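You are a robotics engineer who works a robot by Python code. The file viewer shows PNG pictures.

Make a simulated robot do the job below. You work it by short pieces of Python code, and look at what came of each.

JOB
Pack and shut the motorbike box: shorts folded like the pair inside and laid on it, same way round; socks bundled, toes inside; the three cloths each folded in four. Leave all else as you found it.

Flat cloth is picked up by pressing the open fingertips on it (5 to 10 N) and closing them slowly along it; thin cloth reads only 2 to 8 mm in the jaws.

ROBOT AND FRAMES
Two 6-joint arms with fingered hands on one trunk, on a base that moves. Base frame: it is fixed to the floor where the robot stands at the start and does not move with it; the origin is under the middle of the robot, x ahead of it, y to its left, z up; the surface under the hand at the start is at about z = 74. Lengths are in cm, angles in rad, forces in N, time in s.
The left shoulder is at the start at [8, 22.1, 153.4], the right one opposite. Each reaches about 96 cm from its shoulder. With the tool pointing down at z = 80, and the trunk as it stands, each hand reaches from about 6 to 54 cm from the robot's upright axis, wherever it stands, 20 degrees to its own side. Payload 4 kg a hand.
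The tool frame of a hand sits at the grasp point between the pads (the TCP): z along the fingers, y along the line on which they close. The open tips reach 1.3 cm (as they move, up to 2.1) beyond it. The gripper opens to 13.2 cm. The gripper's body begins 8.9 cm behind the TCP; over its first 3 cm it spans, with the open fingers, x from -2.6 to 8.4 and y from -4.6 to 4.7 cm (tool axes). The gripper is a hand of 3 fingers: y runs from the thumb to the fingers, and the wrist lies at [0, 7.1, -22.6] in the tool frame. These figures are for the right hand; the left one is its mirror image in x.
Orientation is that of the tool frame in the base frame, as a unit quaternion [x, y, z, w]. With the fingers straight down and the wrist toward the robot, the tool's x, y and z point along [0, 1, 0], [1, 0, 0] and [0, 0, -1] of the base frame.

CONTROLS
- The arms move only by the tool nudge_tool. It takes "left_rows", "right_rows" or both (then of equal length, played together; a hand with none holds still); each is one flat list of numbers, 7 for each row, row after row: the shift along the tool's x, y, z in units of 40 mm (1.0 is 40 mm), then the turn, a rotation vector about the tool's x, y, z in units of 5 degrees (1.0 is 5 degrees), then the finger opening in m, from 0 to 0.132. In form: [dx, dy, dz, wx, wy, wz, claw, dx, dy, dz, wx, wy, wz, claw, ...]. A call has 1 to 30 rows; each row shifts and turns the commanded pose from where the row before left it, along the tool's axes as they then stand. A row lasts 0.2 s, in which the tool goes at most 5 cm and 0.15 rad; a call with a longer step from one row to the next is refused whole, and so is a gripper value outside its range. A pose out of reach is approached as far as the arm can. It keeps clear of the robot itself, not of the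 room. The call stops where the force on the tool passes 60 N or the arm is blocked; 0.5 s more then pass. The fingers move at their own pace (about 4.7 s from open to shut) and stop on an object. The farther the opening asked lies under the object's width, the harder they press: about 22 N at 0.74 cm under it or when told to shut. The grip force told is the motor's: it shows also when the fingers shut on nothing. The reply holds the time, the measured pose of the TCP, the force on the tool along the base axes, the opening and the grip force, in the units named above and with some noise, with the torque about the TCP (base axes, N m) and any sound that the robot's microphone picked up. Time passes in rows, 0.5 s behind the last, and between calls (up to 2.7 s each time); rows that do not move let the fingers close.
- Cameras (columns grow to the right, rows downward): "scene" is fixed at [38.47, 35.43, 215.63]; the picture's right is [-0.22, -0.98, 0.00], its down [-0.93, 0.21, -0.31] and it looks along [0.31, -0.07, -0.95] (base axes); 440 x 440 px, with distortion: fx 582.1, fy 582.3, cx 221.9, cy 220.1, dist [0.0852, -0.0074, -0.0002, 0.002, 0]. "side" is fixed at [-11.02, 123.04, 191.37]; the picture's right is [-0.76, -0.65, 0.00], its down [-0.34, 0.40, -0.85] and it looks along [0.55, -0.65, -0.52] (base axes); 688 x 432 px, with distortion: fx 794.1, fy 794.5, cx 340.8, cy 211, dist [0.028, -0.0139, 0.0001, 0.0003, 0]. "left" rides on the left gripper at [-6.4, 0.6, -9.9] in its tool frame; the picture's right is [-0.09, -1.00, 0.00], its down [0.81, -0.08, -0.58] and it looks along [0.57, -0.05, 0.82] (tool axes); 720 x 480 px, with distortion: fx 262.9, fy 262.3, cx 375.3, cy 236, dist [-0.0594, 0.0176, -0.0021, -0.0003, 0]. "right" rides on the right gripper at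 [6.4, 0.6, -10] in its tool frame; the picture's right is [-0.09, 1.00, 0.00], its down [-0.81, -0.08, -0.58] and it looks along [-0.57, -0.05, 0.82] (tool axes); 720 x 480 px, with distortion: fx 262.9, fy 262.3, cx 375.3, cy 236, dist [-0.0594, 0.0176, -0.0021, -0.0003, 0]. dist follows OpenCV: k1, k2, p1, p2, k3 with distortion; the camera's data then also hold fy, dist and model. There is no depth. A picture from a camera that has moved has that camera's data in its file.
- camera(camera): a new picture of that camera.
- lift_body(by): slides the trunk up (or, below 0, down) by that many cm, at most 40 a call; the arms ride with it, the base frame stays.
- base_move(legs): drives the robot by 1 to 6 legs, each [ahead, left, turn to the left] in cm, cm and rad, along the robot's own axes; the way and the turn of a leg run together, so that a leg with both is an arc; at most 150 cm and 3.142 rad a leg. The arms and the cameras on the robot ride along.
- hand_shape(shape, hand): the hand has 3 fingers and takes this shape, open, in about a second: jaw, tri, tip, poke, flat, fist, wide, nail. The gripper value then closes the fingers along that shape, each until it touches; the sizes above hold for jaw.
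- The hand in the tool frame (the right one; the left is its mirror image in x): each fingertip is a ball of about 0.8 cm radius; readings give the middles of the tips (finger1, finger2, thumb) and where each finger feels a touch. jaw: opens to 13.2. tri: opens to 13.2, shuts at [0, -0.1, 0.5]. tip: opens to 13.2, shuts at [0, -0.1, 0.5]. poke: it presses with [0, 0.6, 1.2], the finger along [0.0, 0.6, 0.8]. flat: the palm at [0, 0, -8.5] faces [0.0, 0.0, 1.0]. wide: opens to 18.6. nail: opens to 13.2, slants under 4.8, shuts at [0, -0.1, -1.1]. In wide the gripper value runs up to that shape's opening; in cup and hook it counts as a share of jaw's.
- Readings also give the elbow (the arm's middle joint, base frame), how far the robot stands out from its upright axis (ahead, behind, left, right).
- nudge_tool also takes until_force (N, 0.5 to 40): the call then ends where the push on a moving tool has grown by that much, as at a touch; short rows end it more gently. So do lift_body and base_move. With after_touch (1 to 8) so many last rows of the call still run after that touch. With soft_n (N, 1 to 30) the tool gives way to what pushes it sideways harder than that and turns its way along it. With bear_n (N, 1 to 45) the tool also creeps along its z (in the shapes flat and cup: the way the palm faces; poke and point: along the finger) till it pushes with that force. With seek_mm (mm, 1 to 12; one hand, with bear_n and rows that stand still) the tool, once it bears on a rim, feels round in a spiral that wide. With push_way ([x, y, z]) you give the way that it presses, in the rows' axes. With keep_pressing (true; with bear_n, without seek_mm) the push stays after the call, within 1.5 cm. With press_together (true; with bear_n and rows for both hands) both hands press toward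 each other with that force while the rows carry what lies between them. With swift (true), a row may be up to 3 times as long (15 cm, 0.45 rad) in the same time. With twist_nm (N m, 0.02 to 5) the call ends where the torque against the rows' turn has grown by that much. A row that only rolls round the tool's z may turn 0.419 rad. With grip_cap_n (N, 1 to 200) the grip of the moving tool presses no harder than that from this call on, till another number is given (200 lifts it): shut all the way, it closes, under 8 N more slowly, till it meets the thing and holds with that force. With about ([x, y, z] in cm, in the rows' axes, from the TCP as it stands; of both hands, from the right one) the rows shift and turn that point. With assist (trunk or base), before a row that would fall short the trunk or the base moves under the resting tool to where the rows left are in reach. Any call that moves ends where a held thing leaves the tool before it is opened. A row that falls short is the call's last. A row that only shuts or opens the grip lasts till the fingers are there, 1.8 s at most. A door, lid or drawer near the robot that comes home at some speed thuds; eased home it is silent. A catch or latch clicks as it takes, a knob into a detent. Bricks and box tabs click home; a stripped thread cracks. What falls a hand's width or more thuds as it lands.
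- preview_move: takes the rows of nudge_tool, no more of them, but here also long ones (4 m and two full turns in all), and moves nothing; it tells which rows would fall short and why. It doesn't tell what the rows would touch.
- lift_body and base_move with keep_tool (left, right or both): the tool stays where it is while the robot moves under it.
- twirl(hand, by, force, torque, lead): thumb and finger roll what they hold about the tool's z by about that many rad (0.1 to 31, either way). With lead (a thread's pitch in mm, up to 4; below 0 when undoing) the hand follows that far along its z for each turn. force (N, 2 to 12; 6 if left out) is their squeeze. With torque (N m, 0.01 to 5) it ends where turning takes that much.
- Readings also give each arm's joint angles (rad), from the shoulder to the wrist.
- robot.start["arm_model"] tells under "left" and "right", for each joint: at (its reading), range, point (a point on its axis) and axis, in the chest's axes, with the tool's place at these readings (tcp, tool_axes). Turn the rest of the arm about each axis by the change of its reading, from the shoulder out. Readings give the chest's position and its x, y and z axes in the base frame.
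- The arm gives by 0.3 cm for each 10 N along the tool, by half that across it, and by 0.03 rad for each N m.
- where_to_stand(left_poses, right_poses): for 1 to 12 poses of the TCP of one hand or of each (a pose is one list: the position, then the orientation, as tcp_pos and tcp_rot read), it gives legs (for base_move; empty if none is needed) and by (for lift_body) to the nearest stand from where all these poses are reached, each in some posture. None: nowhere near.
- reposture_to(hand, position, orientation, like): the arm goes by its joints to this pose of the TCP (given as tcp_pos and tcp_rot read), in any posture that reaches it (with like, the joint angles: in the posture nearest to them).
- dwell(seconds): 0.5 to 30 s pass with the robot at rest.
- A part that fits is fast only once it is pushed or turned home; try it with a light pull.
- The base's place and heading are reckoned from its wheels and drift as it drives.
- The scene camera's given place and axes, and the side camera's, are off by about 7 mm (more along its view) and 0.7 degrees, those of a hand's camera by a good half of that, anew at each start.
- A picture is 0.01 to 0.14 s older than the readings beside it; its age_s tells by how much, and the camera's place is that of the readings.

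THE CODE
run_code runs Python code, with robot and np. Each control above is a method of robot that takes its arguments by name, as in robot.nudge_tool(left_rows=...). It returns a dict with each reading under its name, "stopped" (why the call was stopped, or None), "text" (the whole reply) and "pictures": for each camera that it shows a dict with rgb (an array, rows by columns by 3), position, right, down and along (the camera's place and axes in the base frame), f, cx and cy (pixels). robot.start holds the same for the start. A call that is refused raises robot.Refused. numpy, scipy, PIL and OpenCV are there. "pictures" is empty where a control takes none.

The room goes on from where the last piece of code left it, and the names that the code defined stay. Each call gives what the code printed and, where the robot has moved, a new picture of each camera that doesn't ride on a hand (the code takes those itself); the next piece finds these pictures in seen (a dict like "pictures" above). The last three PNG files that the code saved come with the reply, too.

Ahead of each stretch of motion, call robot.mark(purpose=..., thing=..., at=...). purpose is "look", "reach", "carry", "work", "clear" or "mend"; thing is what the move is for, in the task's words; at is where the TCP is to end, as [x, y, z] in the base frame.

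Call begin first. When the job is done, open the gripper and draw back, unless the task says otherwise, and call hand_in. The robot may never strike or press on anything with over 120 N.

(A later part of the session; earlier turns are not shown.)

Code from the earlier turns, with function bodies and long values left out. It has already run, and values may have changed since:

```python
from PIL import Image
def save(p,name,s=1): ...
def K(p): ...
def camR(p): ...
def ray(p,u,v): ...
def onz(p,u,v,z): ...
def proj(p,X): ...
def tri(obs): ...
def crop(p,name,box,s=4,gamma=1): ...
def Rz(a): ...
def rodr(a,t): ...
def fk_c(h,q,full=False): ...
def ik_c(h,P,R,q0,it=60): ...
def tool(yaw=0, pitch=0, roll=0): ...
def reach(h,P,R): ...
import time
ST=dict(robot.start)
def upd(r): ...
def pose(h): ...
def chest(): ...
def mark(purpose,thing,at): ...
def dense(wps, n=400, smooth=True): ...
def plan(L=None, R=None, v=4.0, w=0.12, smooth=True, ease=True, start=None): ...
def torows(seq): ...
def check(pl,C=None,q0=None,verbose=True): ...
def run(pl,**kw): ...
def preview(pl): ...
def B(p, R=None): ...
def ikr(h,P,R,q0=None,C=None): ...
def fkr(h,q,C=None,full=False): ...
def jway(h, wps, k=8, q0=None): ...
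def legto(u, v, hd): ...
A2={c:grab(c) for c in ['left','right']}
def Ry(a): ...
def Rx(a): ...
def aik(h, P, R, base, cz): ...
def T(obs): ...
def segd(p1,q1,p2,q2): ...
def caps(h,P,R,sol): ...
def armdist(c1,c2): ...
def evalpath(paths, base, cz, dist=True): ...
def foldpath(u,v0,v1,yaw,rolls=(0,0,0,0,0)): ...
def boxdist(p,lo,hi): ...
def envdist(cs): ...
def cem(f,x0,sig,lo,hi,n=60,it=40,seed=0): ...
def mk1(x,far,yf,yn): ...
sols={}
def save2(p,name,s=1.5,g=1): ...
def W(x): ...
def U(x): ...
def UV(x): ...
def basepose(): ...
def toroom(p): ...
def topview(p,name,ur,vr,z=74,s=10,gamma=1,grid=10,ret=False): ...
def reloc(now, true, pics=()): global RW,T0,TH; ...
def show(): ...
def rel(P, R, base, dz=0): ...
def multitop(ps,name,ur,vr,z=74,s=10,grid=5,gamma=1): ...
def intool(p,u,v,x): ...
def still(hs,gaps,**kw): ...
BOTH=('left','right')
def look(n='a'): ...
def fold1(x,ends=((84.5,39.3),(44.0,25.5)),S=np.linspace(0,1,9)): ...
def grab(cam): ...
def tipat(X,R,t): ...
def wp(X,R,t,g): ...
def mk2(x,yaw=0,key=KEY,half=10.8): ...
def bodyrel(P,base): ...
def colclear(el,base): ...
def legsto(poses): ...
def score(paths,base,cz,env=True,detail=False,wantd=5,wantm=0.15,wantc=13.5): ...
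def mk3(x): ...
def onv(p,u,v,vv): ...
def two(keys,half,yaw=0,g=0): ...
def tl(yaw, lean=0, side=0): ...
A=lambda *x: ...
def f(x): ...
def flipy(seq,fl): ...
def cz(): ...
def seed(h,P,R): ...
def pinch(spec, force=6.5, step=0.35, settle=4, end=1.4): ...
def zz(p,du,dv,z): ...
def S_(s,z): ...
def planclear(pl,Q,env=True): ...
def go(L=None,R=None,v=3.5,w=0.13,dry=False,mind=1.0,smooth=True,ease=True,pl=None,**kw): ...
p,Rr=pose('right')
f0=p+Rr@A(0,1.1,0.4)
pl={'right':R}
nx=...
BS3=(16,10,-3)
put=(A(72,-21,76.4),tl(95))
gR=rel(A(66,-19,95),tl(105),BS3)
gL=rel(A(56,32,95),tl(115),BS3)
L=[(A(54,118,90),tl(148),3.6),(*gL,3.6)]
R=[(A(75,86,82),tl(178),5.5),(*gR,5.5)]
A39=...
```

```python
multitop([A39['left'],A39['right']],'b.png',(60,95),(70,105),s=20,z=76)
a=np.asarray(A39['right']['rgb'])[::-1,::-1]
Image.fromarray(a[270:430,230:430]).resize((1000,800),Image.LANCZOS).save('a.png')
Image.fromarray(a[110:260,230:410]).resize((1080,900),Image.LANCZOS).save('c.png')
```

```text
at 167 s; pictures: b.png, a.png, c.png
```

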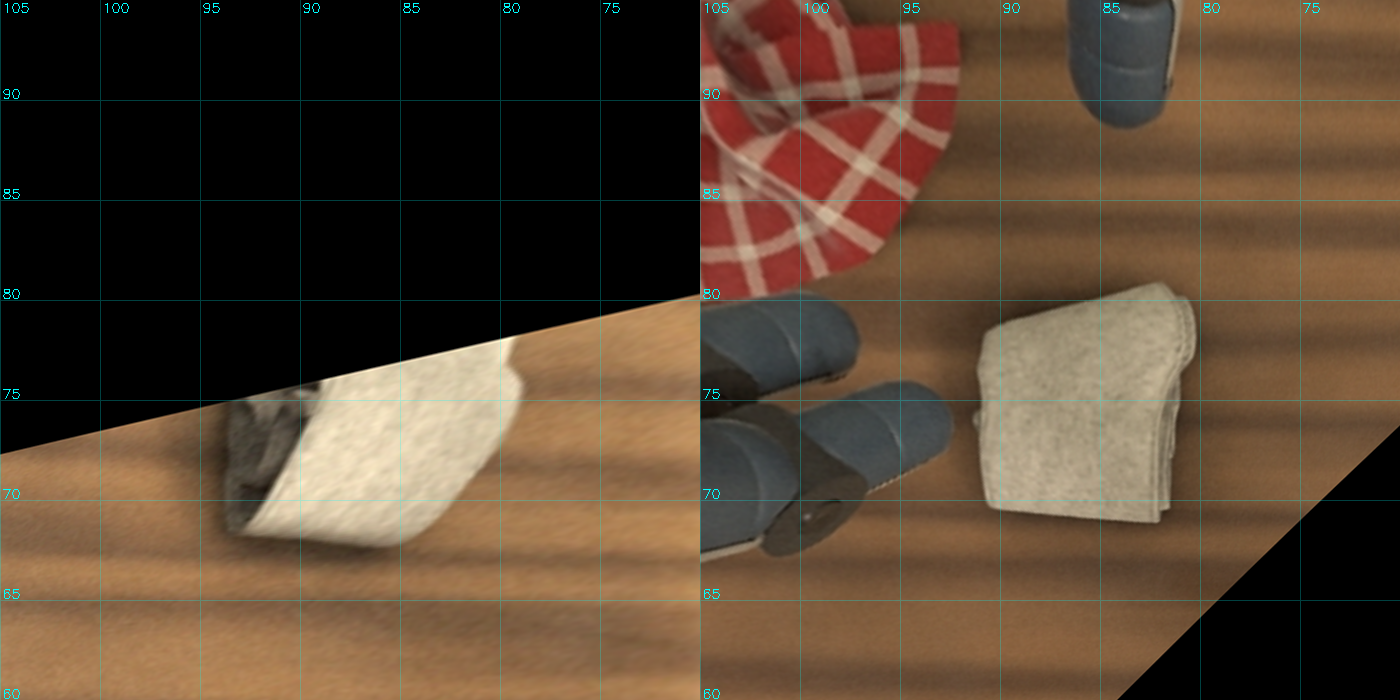

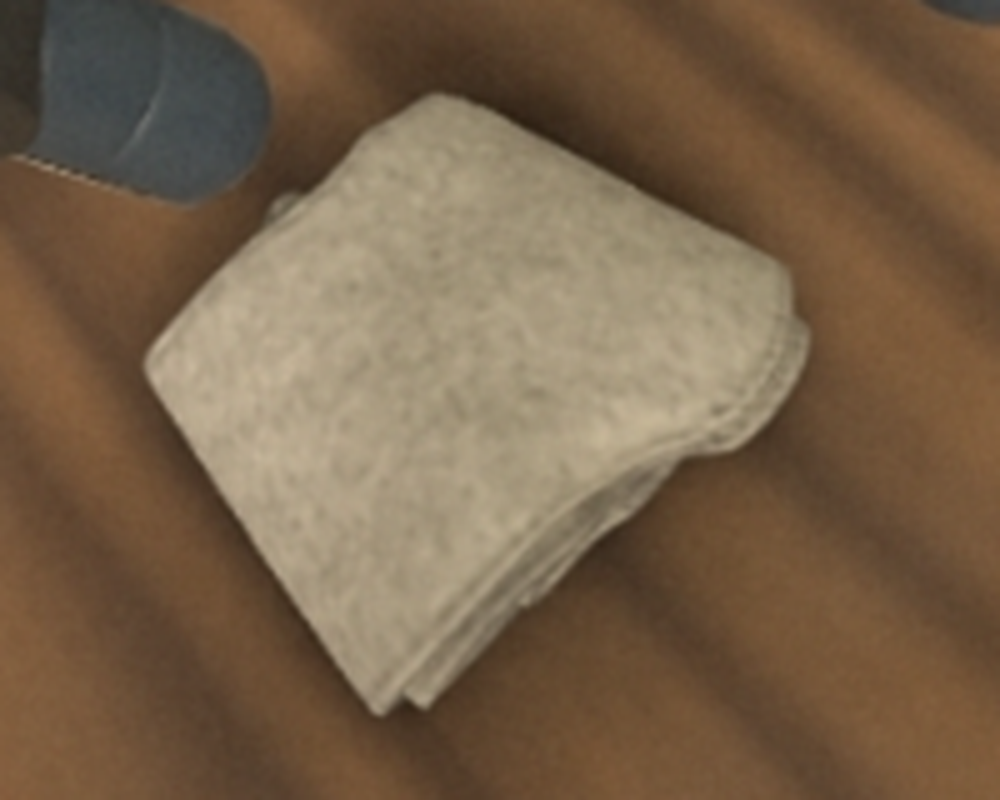

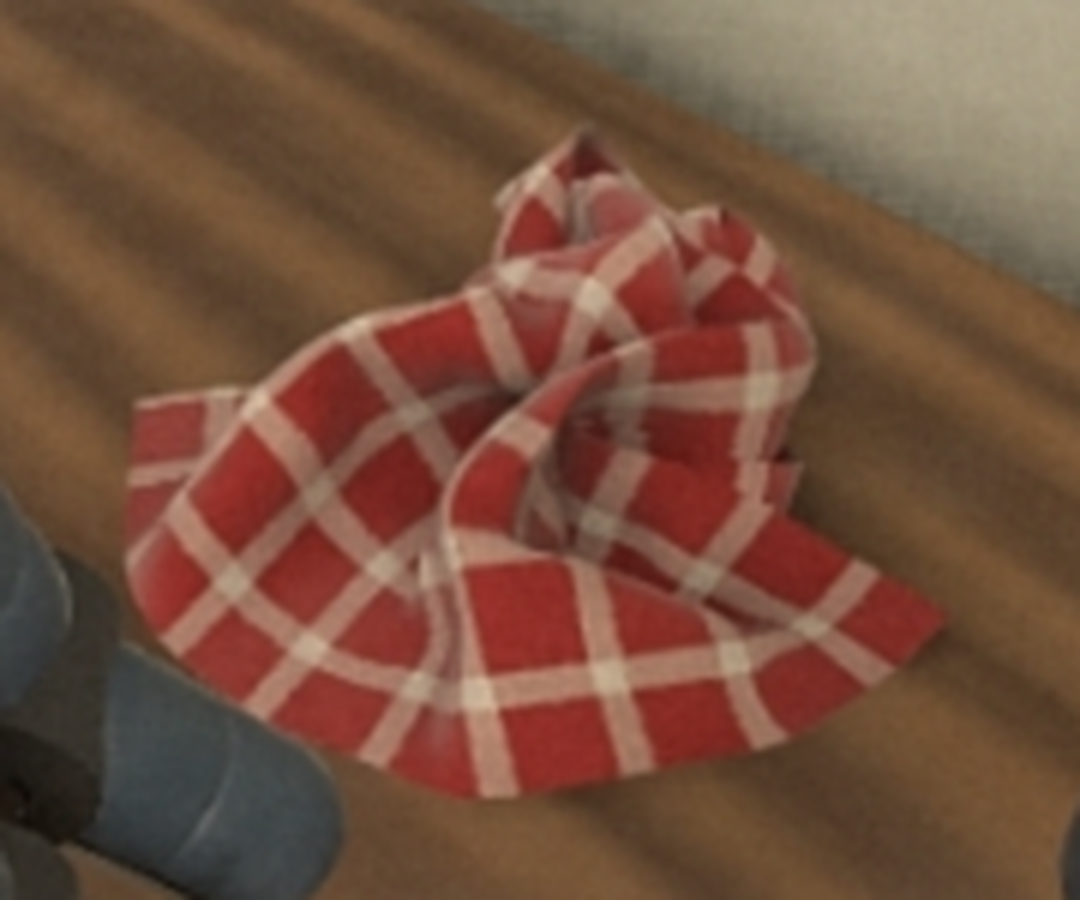

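```python
mark('mend','socks',[74.5,86.2,75.5])
pl=plan(R=[(A(74.7,85.5,86),tl(170),12.4),(A(74.5,86.2,81.5),tl(182),12.4)],v=2.0,w=0.07)
if go(pl=pl):
    print(ST['right_finger_gap'])
    go(R=[(A(74.5,86.2,75.5),tl(182),12.4)],v=2.2);show()
    still(['right'],[6,0,0],grip_cap_n=12);show();A40=look()
```

```text
12 rows {'right': (array([-0.05,  0.  ,  0.  ,  1.55, -0.42, -0.98, -2.46]), 0.07)}
(box, column, lowest) {'right': (49.6, 23.5, 81.5)} arm-arm start 29.8 min after 29.5
12.29
4 rows {'right': (array([-0.05,  0.04,  0.  ,  1.33, -0.48, -0.82, -2.35]), 0.07)}
(box, column, lowest) {'right': (49.7, 23.6, 75.5)} arm-arm start 29.5 min after 29.5
t 171.0 stopped None base [17.85 79.33 31.1 ] chest z 146.05
  left [ 38.65 120.    94.98] y [-0.86  0.52 -0.  ] z [ 0.  0. -1.] gap 3.67 grip 0.1 F [-0.02  0.14  0.5 ] q [ 0.28 -0.23  0.    2.17  0.69 -1.72  1.97] tips [[-1.24, 2.58, 0.54], [1.18, 2.59, 0.48], [-0.02, -2.72, 0.36]]
  right [74.47 86.27 75.53] y [-1.   -0.04 -0.  ] z [-0.  0. -1.] gap 12.29 grip 0.0 F [-0.64 -0.01  0.4 ] q [-0.04  0.04  0.    1.33 -0.48 -0.81 -2.36] tips [[1.24, 7.01, 0.47], [-1.2, 6.98, 0.55], [0.06, -7.12, 0.39]]
t 173.4 stopped None base [17.85 79.33 31.1 ] chest z 146.05
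  left [ 38.63 120.    94.97] y [-0.86  0.52 -0.  ] z [ 0.  0. -1.] gap 3.67 grip 0.0 F [-0.16  0.12  0.5 ] q [ 0.28 -0.23  0.    2.17  0.69 -1.72  1.97] tips [[-1.24, 2.58, 0.54], [1.18, 2.59, 0.48], [-0.02, -2.72, 0.36]]
  right [74.44 86.25 75.49] y [-1.   -0.04 -0.  ] z [-0.  0. -1.] gap 2.62 grip 12.2 F [-0.24  0.18  0.8 ] q [-0.04  0.04  0.    1.33 -0.48 -0.8  -2.36] tips [[1.19, 1.91, 0.35], [-1.19, 1.69, 0.37], [-0.02, -1.56, 0.06]]
at 174 s; pictures: scene, side, a.png
```

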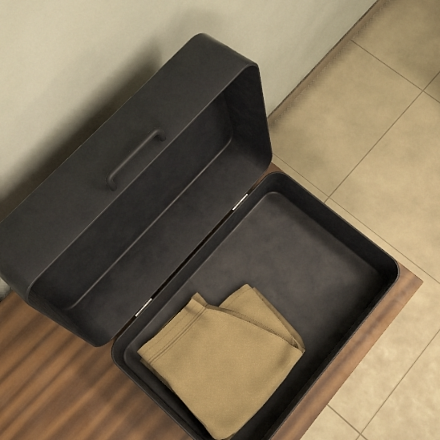

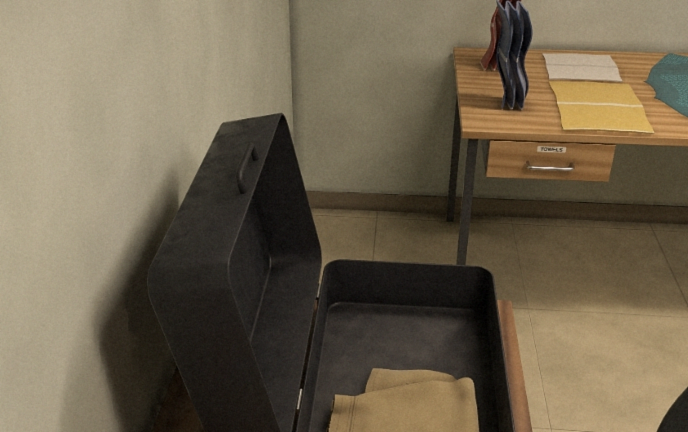

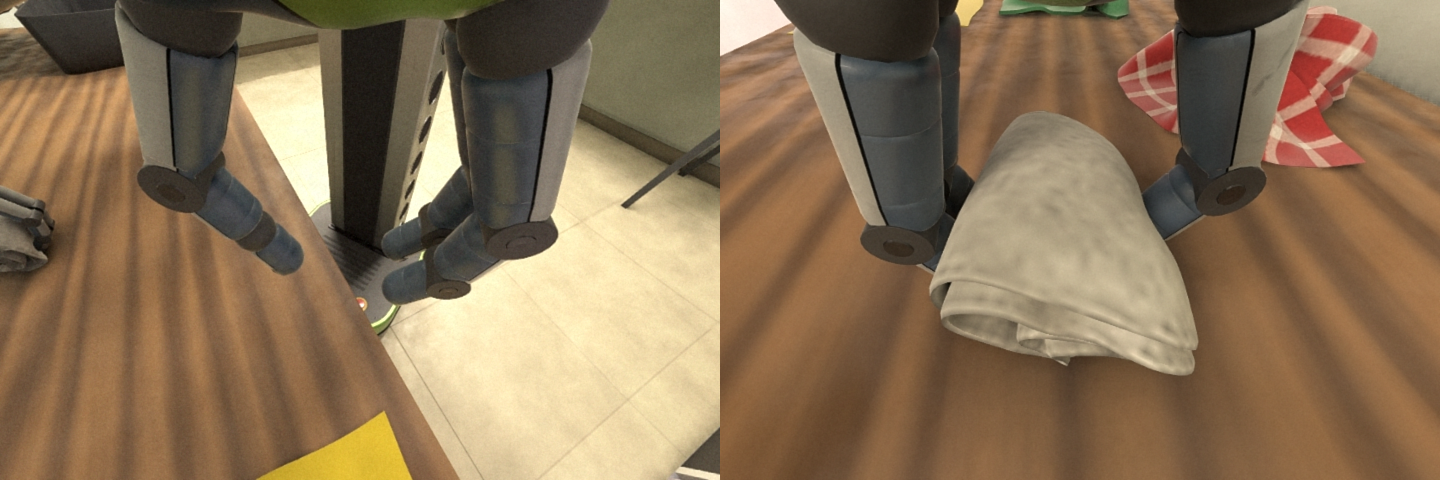

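```python
mark('carry','socks',put[0])
if go(R=[(A(74.5,86,82),tl(178),0),(*gR,0)],v=2.6):
    show();A41=look()
```

```text
10 rows {'right': (array([-0.05,  0.12,  0.  ,  1.81, -0.68, -1.69, -2.  ]), 0.11)}
(box, column, lowest) {'right': (49.8, 23.7, 75.5)} arm-arm start 29.6 min after 29.5
t 176.2 stopped None base [17.85 79.33 31.1 ] chest z 146.05
  left [ 38.65 120.    94.97] y [-0.86  0.52 -0.  ] z [ 0.  0. -1.] gap 3.67 grip 0.0 F [-0.16  0.12  0.7 ] q [ 0.28 -0.23  0.    2.17  0.69 -1.72  1.97] tips [[-1.24, 2.58, 0.54], [1.18, 2.59, 0.48], [-0.02, -2.72, 0.36]]
  right [75.53 83.42 94.97] y [-0.76  0.65 -0.  ] z [-0. -0. -1.] gap 1.92 grip 12.0 F [-0.61 -0.29 -0.4 ] q [-0.05  0.12  0.    1.81 -0.67 -1.68 -2.  ] tips [[1.19, 1.45, 0.39], [-1.2, 1.49, 0.37], [-0.01, -1.21, 0.23]]
at 177 s; pictures: scene, side, a.png
```

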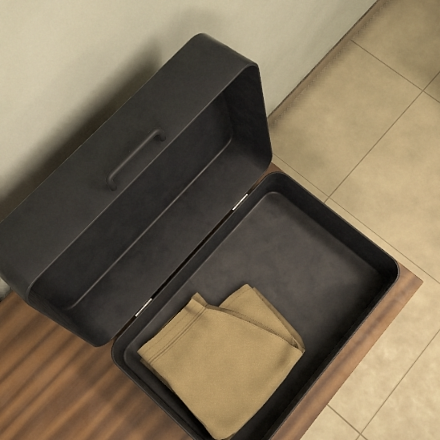

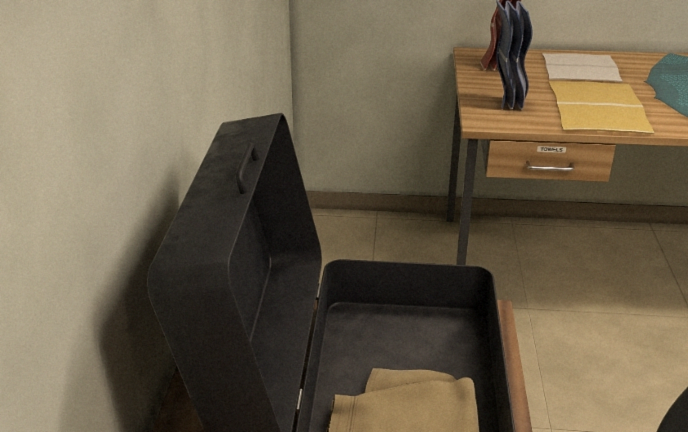

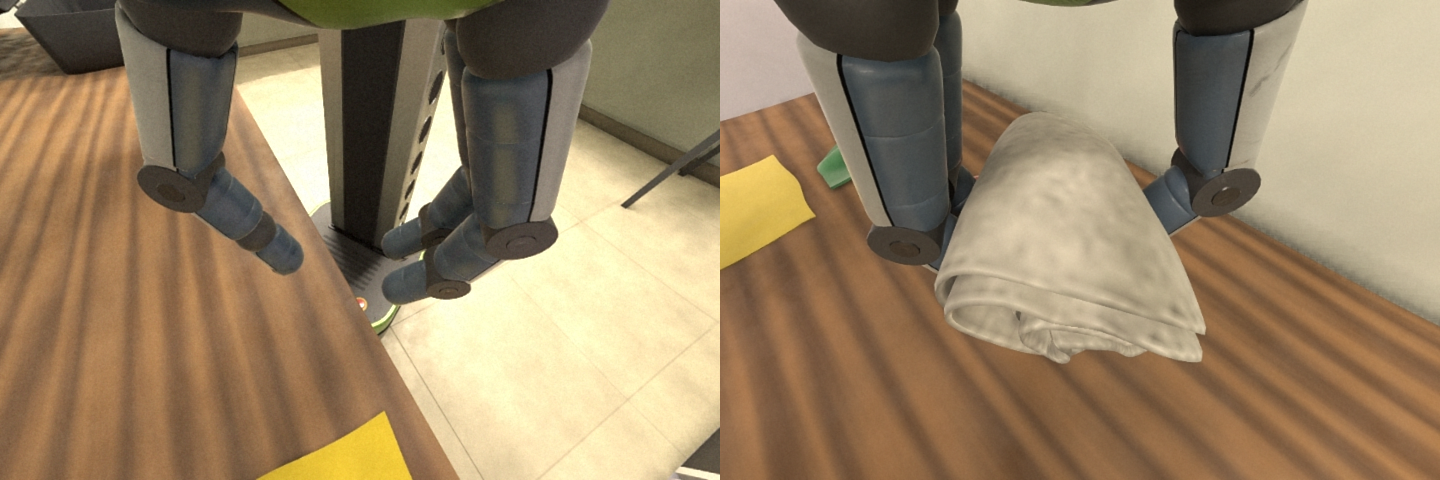

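```python
def track(poses):
    lg,tr=legsto(poses);b0=basepose();ed=99
    for h in BOTH:
        q=ST[h+'_joint angles'];_,_,pts=fkr(h,q,full=True);cs=caps(h,*pose(h),(q,0,pts[3],pts[5],pts[1]));row=[]
        for b in tr:
            T=lambda x:Rz(np.radians(b[2]))@bodyrel(x,b0)+[b[0],b[1],0]
            e=envdist([(T(a),T(c),r) for a,c,r in cs]);ed=min(ed,e);row.append((*np.round(T(pose(h)[0])[:2]).astype(int).tolist(),round(float(e),1)))
        print(h,row)
    print('base u max',round(max(b[0] for b in tr),1));return lg,ed
lg,ed=track([BS3])
if ed>3:
    upd(robot.base_move(legs=lg));show();A42=look();S42=grab('scene');D42=grab('side')
    print('scene proj tcp',proj(S42,pose('right')[0]));crop(S42,'b.png',(110,160,410,440),3.6,0.8)
```

```text
left [(44, 110, 77.1), (48, 99, 68.7), (51, 88, 60.4), (54, 77, 52.3), (56, 66, 44.6), (57, 55, 37.0), (57, 43, 26.1), (56, 32, 15.8)]
right [(78, 71, 42.7), (79, 58, 33.7), (79, 45, 24.0), (78, 32, 11.0), (77, 19, -1.2), (74, 6, -0.2), (71, -7, 3.4), (66, -19, 6.5)]
base u max 22.1
at 177 s; pictures: none, as the robot has not moved
```

```python
lg,ed=track([(12,46,12),BS3])
if ed>3:
    upd(robot.base_move(legs=lg));show();A42=look();S42=grab('scene');D42=grab('side')
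    print('scene proj tcp',proj(S42,pose('right')[0]));crop(S42,'b.png',(110,160,410,440),3.6,0.8)
```

```text
left [(40, 115, 81.7), (42, 110, 77.9), (43, 104, 74.2), (44, 99, 70.6), (44, 94, 67.1), (45, 88, 63.7), (45, 83, 60.5), (45, 78, 57.4), (47, 72, 53.1), (49, 67, 48.5), (51, 61, 43.0), (52, 55, 37.4), (53, 49, 31.9), (54, 44, 26.4), (55, 38, 21.0), (56, 32, 15.8)]
right [(76, 77, 47.3), (75, 70, 42.6), (75, 63, 38.0), (74, 57, 33.7), (73, 50, 29.7), (71, 44, 24.3), (70, 37, 18.7), (68, 31, 14.1), (68, 25, 9.1), (69, 18, 5.8), (69, 12, 5.3), (69, 6, 5.4), (68, 0, 5.7), (68, -7, 6.2), (67, -13, 6.5), (66, -19, 6.5)]
base u max 17.7
t 215.8 stopped None base [15.02 11.13 -4.31] chest z 146.05
  left [55.42 31.68 95.  ] y [-0.4   0.92 -0.  ] z [ 0.  0. -1.] gap 3.67 grip 0.0 F [-0.38  0.81  0.8 ] q [ 0.28 -0.23  0.    2.17  0.69 -1.72  1.97] tips [[-1.24, 2.58, 0.54], [1.18, 2.59, 0.48], [-0.02, -2.72, 0.36]]
  right [ 64.38 -19.48  94.98] y [-0.24  0.97  0.  ] z [-0.  0. -1.] gap 1.9 grip 11.8 F [-0.67 -0.37 -0.4 ] q [-0.05  0.12  0.    1.81 -0.67 -1.68 -2.  ] tips [[1.18, 1.41, 0.35], [-1.2, 1.49, 0.37], [0.02, -1.26, 0.11]]
scene proj tcp [[254.83 278.16]]
at 216 s; pictures: scene, side, a.png, b.png
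```

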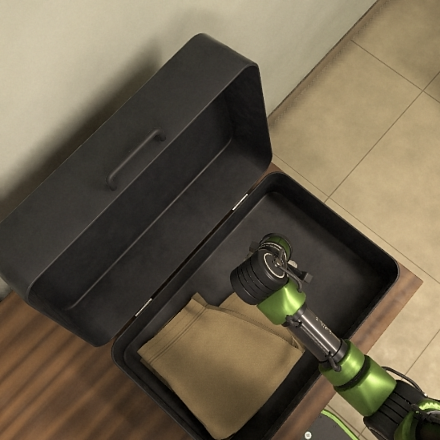

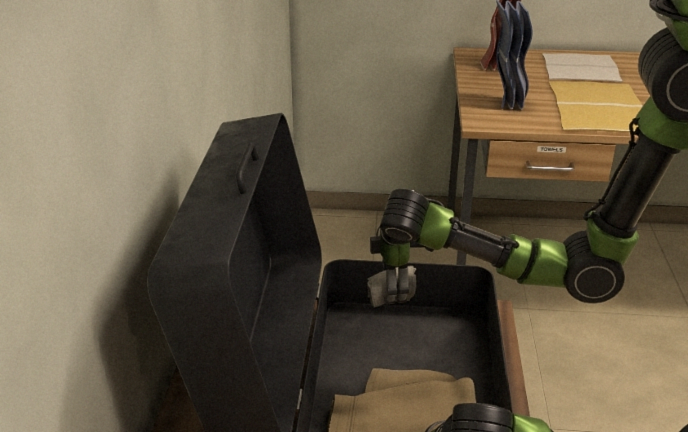

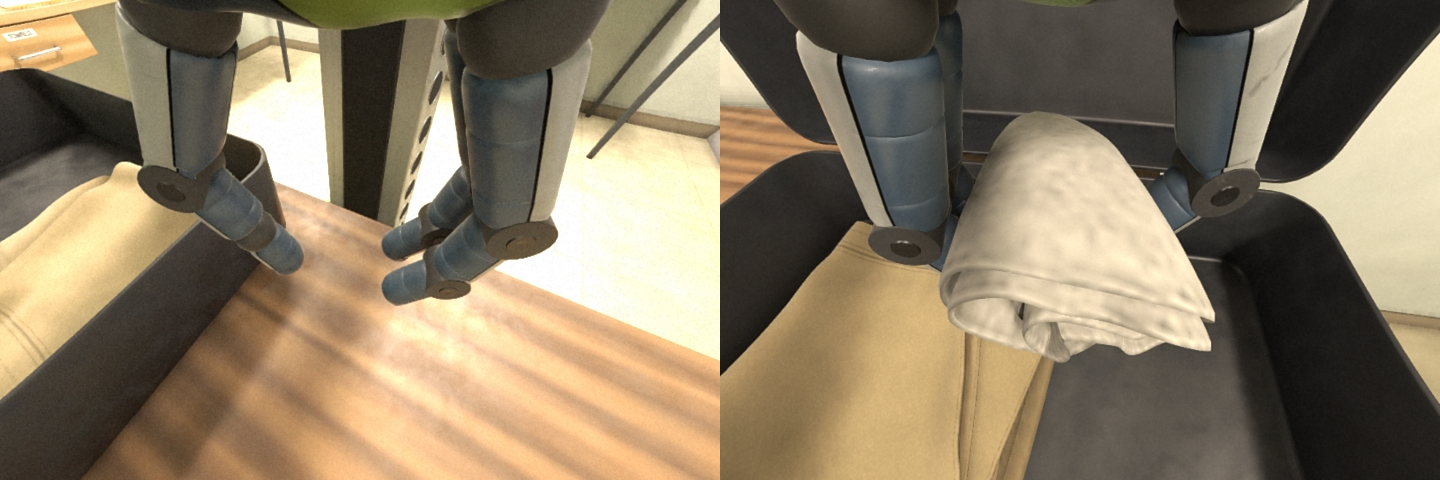

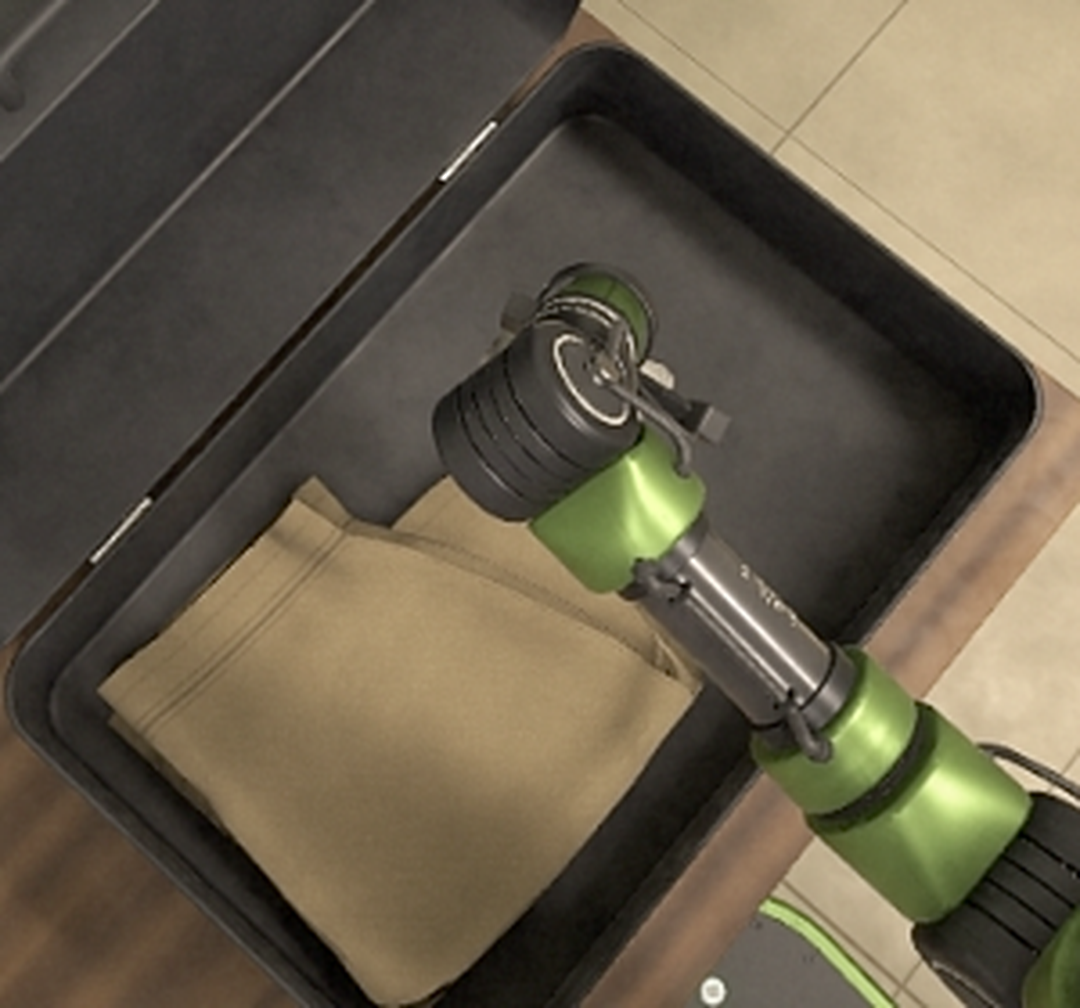

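```python
multitop([A2['right'],A42['right']],'a.png',(35,85),(-48,22),s=10,z=87,gamma=0.7)
multitop([A2['left'],A42['left']],'b.png',(30,85),(-10,40),s=12,z=87,gamma=0.7)
multitop([A42['right'],A42['left']],'c.png',(30,85),(-45,25),s=10,z=74.5,gamma=0.7)
```

```text
at 216 s; pictures: a.png, b.png, c.png
```

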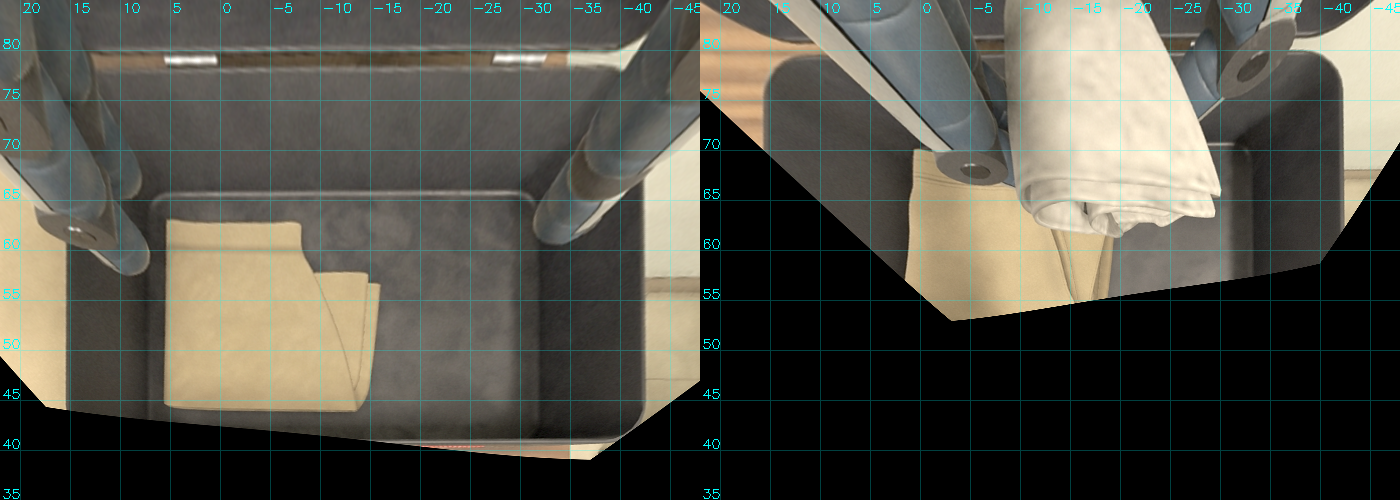

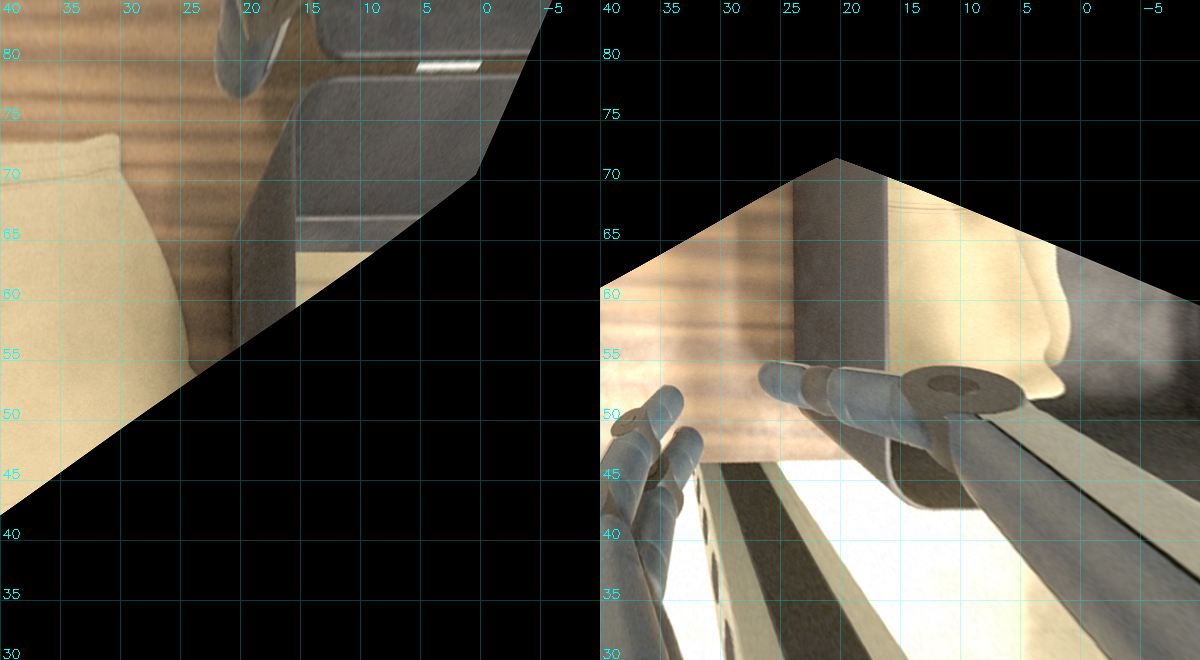

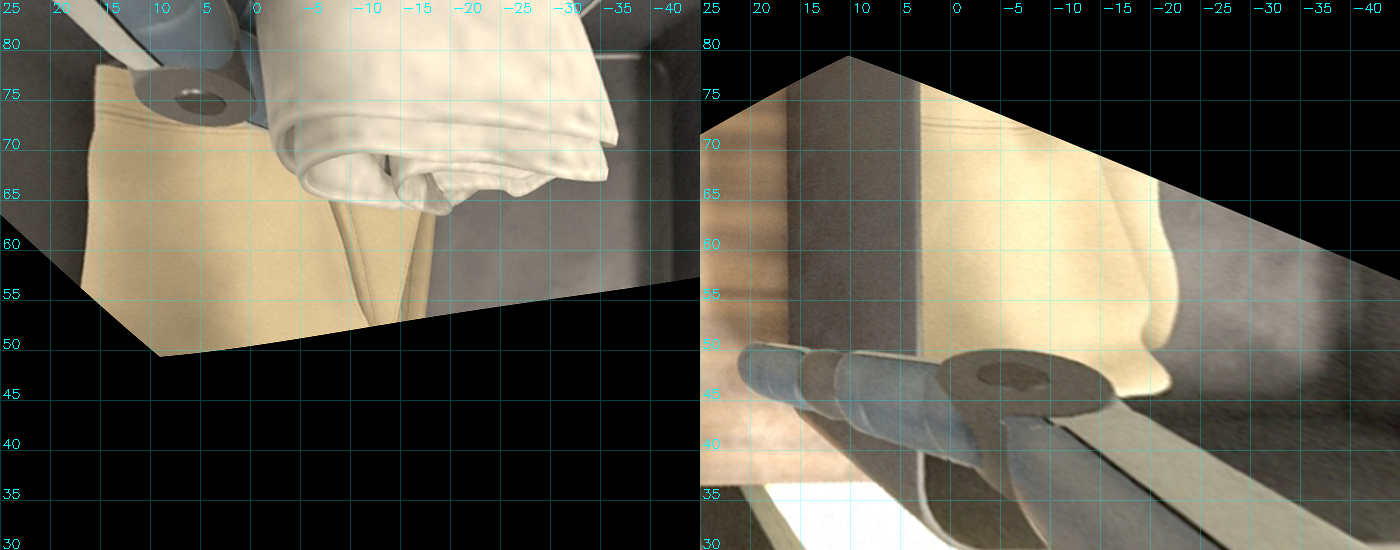

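```python
reloc([(79.8,15.7),(79.7,-42.1),(42.6,16)],[(78.2,15.3),(78.1,-42.5),(40.8,15.5)],A42.values())
def gobox(**k):
    global envdist
    return go(**k)
R=[(A(69,-22,88),tl(97),0),(A(72,-23,80.5),tl(90),0),(A(72.2,-23,76.3),tl(90),0)]
if go(R=R,v=2.6):
    show();A43=look();S43=grab('scene');D43=grab('side');crop(D43,'b.png',(280,240,540,432),4,0.8)
```

```text
reloc deg 0.12 shift at pts [-1.67 -0.43] res 0.11
10 rows {'right': (array([-0.  ,  0.55,  0.  ,  0.62, -0.75, -1.22, -1.35]), 0.16)}
(box, column, lowest) {'right': (-5.0, 27.7, 76.3)} arm-arm start 29.8 min after 29.8
t 219.2 stopped None base [13.32 10.63 -4.19] chest z 146.05
  left [53.72 31.35 94.97] y [-0.4   0.92 -0.  ] z [ 0. -0. -1.] gap 3.67 grip 0.0 F [-0.74  0.19  0.8 ] q [ 0.28 -0.23  0.    2.17  0.69 -1.72  1.97] tips [[-1.24, 2.58, 0.54], [1.18, 2.59, 0.48], [-0.02, -2.72, 0.36]]
  right [ 72.2  -22.95  76.35] y [ 0.  1. -0.] z [-0. -0. -1.] gap 1.49 grip 11.8 F [-0.15  0.62  1.4 ] q [-0.    0.55  0.    0.61 -0.76 -1.22 -1.35] tips [[1.21, 1.37, 0.51], [-1.19, 1.39, 0.52], [0.04, -1.19, 0.23]]
at 220 s; pictures: scene, side, a.png, b.png
```

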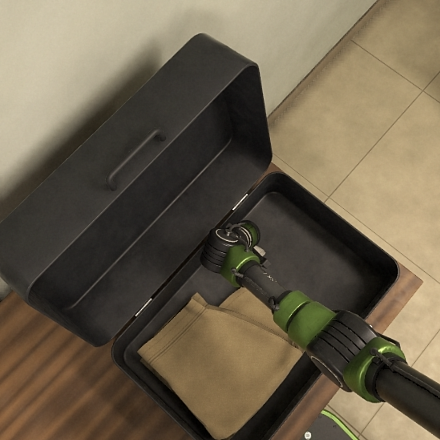

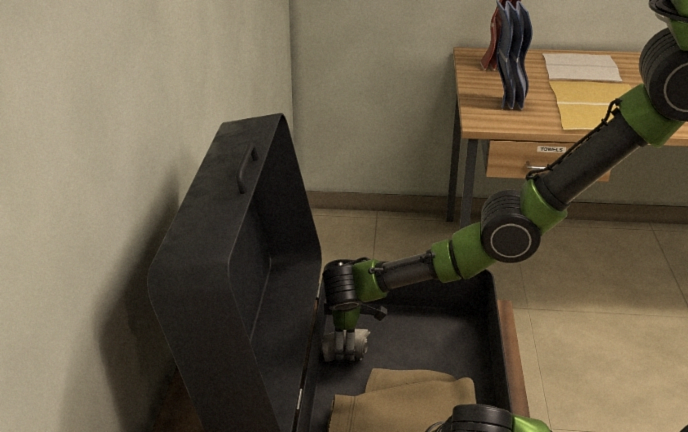

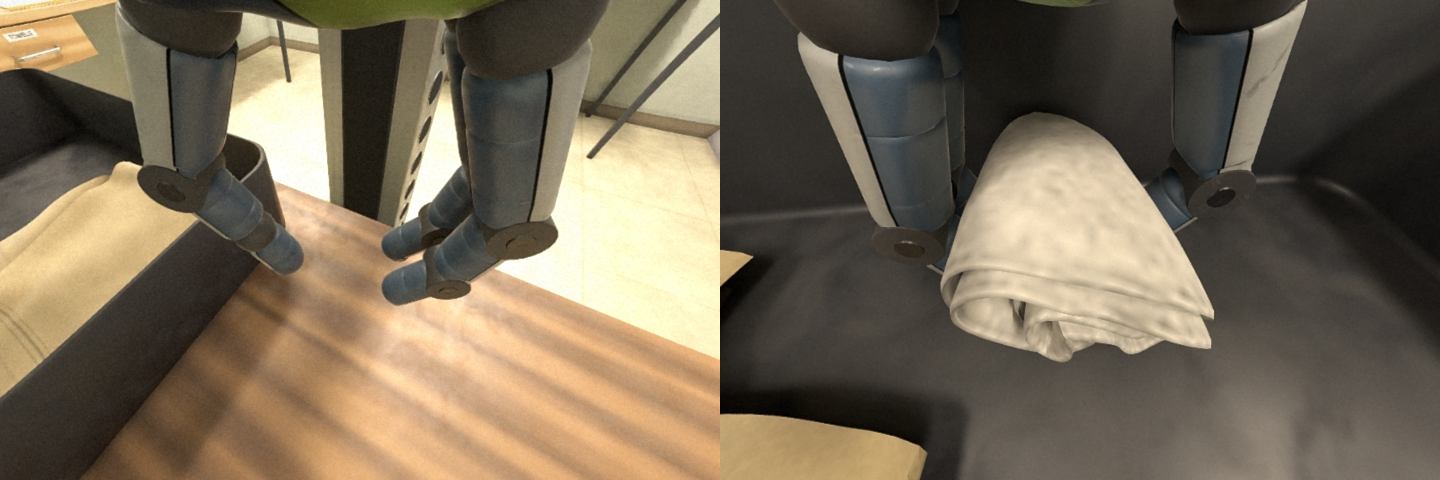

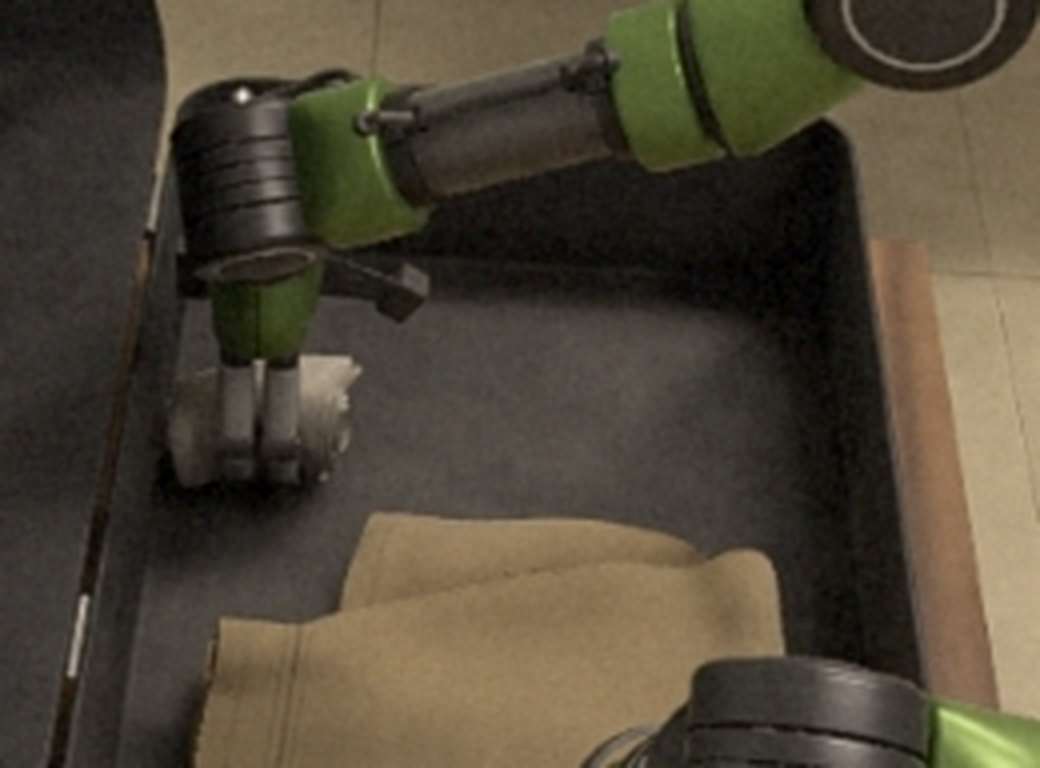

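```python
mark('clear','socks',[58,-14,100])
still(['right'],[7,12.4],grip_cap_n=200)
if go(R=[(A(72,-23,83),tl(90),12.4),(A(69,-22,91),tl(97),10),(A(58,-14,100),tl(122),4)],v=3.5):
    show();A44=look();S44=grab('scene');D44=grab('side');crop(D44,'b.png',(300,300,440,410),8,0.8);crop(S44,'c.png',(180,190,320,320),7,0.8)
```

```text
11 rows {'right': (array([-0.19, -0.01,  0.  ,  2.11, -0.63, -1.73, -2.24]), 0.19)}
(box, column, lowest) {'right': (-5.0, 23.2, 76.3)} arm-arm start 30.1 min after 28.9
t 224.8 stopped None base [13.32 10.63 -4.19] chest z 146.05
  left [53.75 31.35 94.96] y [-0.4   0.92 -0.  ] z [ 0.  0. -1.] gap 3.67 grip 0.1 F [-0.63  0.49  0.9 ] q [ 0.28 -0.23  0.    2.17  0.69 -1.72  1.97] tips [[-1.24, 2.58, 0.54], [1.18, 2.59, 0.48], [-0.02, -2.72, 0.36]]
  right [ 57.9  -14.07 100.  ] y [-0.53  0.85  0.  ] z [ 0.  0. -1.] gap 3.89 grip 0.1 F [-0.26 -0.18  0.  ] q [-0.19 -0.01  0.    2.12 -0.62 -1.72 -2.24] tips [[1.21, 2.63, 0.47], [-1.22, 2.62, 0.55], [0.01, -2.73, 0.34]]
at 225 s; pictures: scene, side, a.png, b.png, c.png
```

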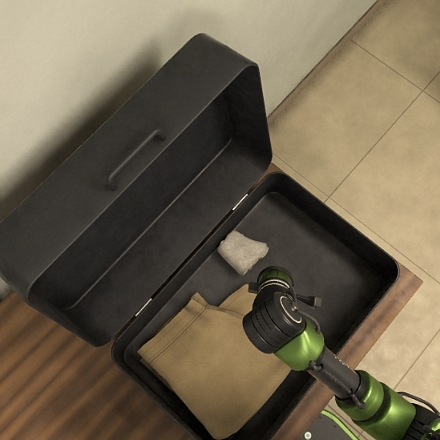

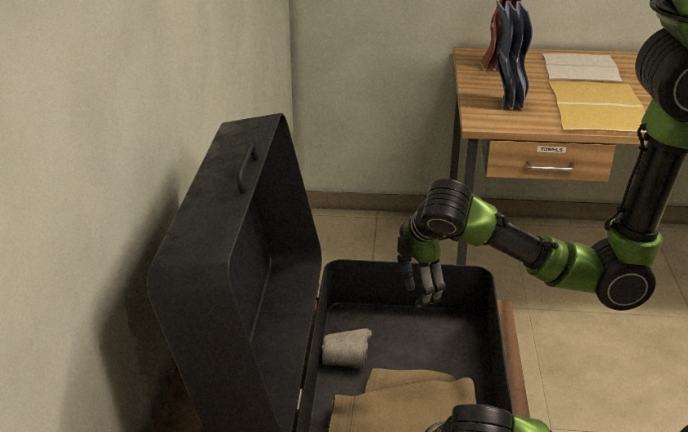

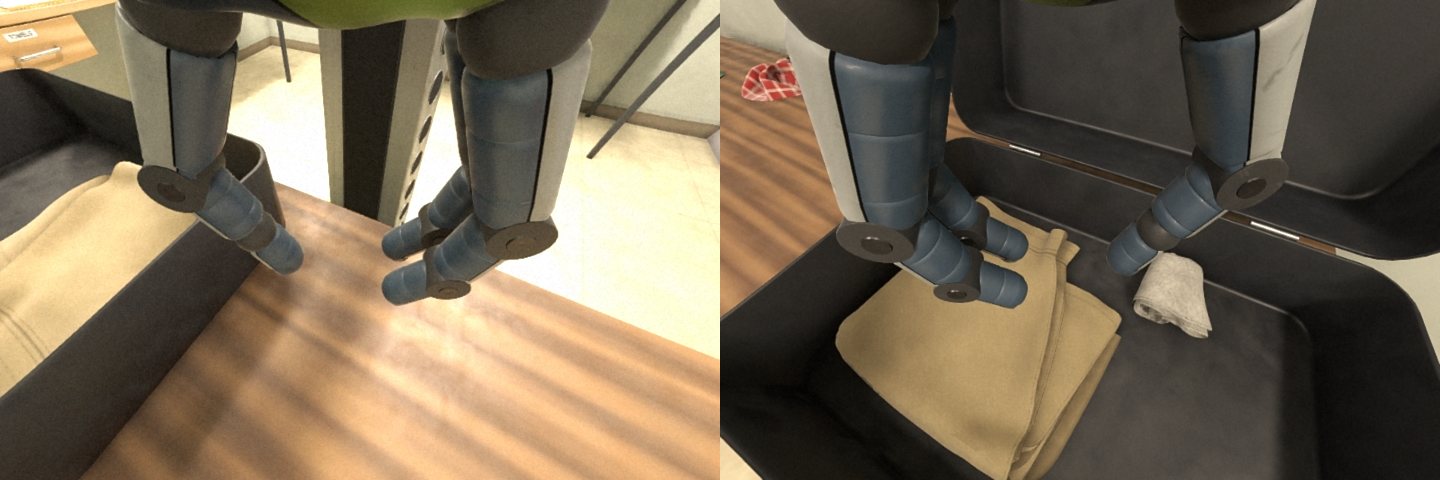

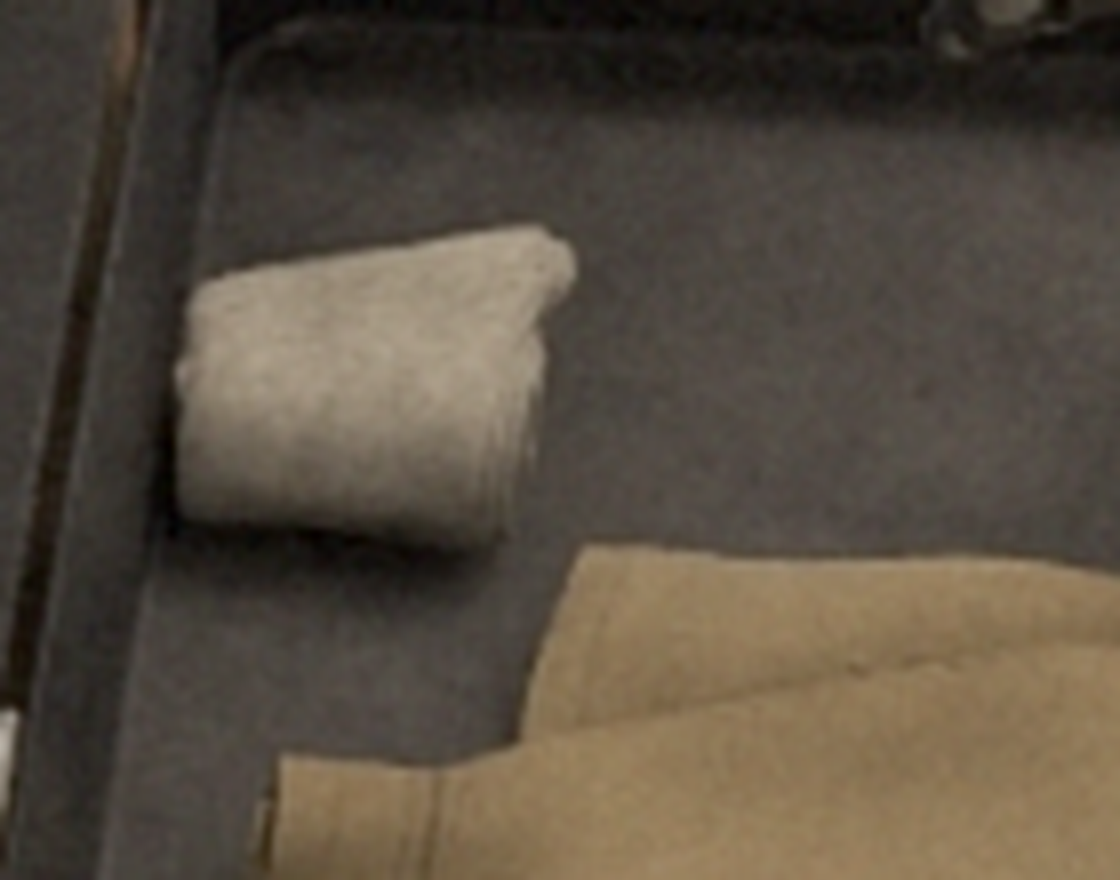

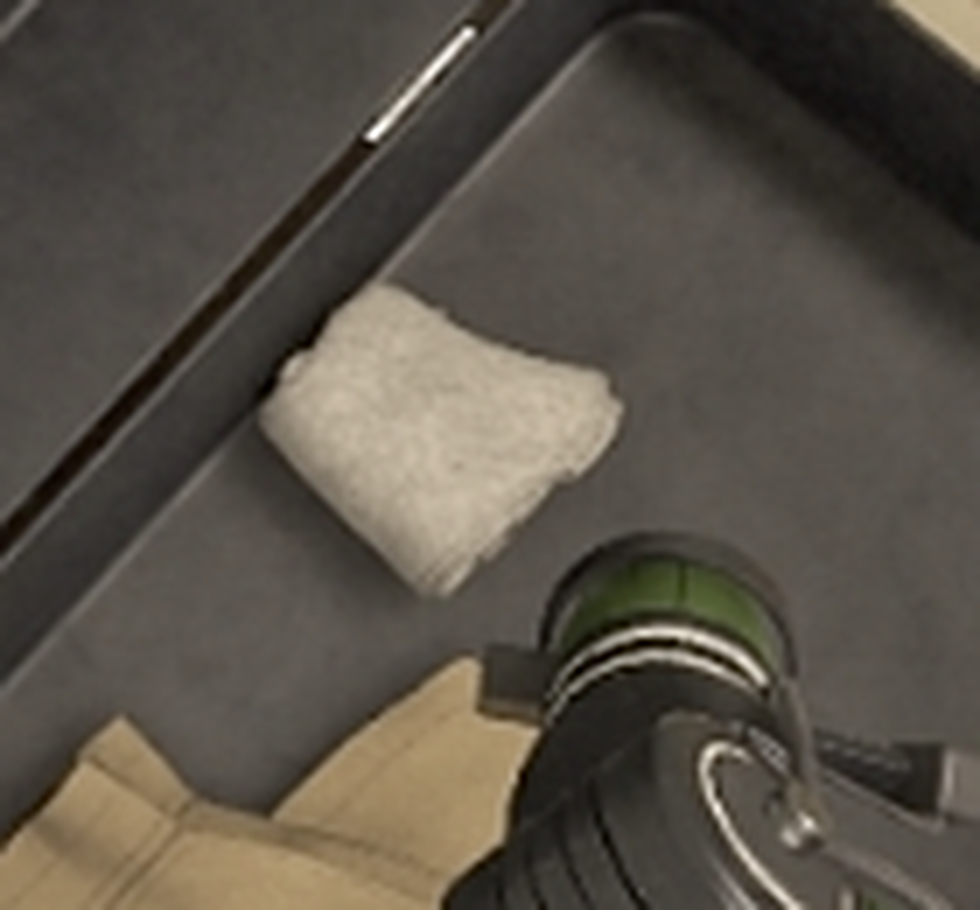

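```python
def mkspread(x,cA=(92.8,95.3),cB=(85,113.3),rotA=-90,rotB=34,half=14.5,hang=31):
    yA0,yA1,yB0,yB1,vc,u1,le=x[4:11]
    out={}
    for h,c,y0,y1,s in(('right',cA,yA0,yA1,-1),('left',cB,yB0,yB1,1)):
        ym=(y0+y1)/2
        out[h]=[(A(*c,75.4),tool(y0)),(A(c[0]-5,(c[1]+vc+s*half)/2,92),tool(ym,le/2)),(A(u1+hang+3,vc+s*half,78+hang),tool(y1,le)),(A(u1+hang/2,vc+s*half,76+hang/2),tool(y1,le/2)),(A(u1,vc+s*half,75.6),tool(y1))]
    return out
def fs(x):
    mis=((x[5]-x[4]+90)/45)**2+((x[7]-x[6]-34)/45)**2
    return score(mkspread(x),x[:3],x[3],env=False)+0.5*mis+0.3*(x[10]/30)**2+0.02*max(0,x[0]-22)
t0=time.time()
for x0 in([24,85,25,142,185,130,110,145,100,46,10],[26,103,0,145,135,50,100,135,100,46,20],[26,103,0,145,-45,-135,100,135,100,46,10]):
    c,x=cem(fs,x0,[4,8,12,5,15,15,15,15,4,3,10],[0,40,-40,128,-400,-400,-400,-400,80,42,-20],[33,130,60,158,400,400,400,400,104,58,60],n=40,it=18)
    d=score(mkspread(x),x[:3],x[3],env=False,detail=True);print(round(c,2),x,d[1:3],d[5]);sols[tuple(x0)]=x
print(time.time()-t0)
```

```text
0.21 [ 24.55  92.34  11.27 139.29 191.69 121.93 106.87 148.19  96.76  58.
  11.31] (np.float64(0.1533156410512786), np.float64(9.52277037369101)) 14.285165406698171
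0.23 [ 22.1  104.19   4.42 141.33 182.02 104.75 107.9  122.91 102.16  57.88
  16.93] (np.float64(0.18615053268710158), np.float64(9.3097415036422)) 15.50852394031907
0.22 [  29.25  101.95    3.76  137.34  -66.27 -144.95  117.88  151.49  103.49
   56.45   11.83] (np.float64(0.190670311060956), np.float64(9.617339269126177)) 14.377609198522181
8.597547769546509
at 225 s; pictures: none, as the robot has not moved
```

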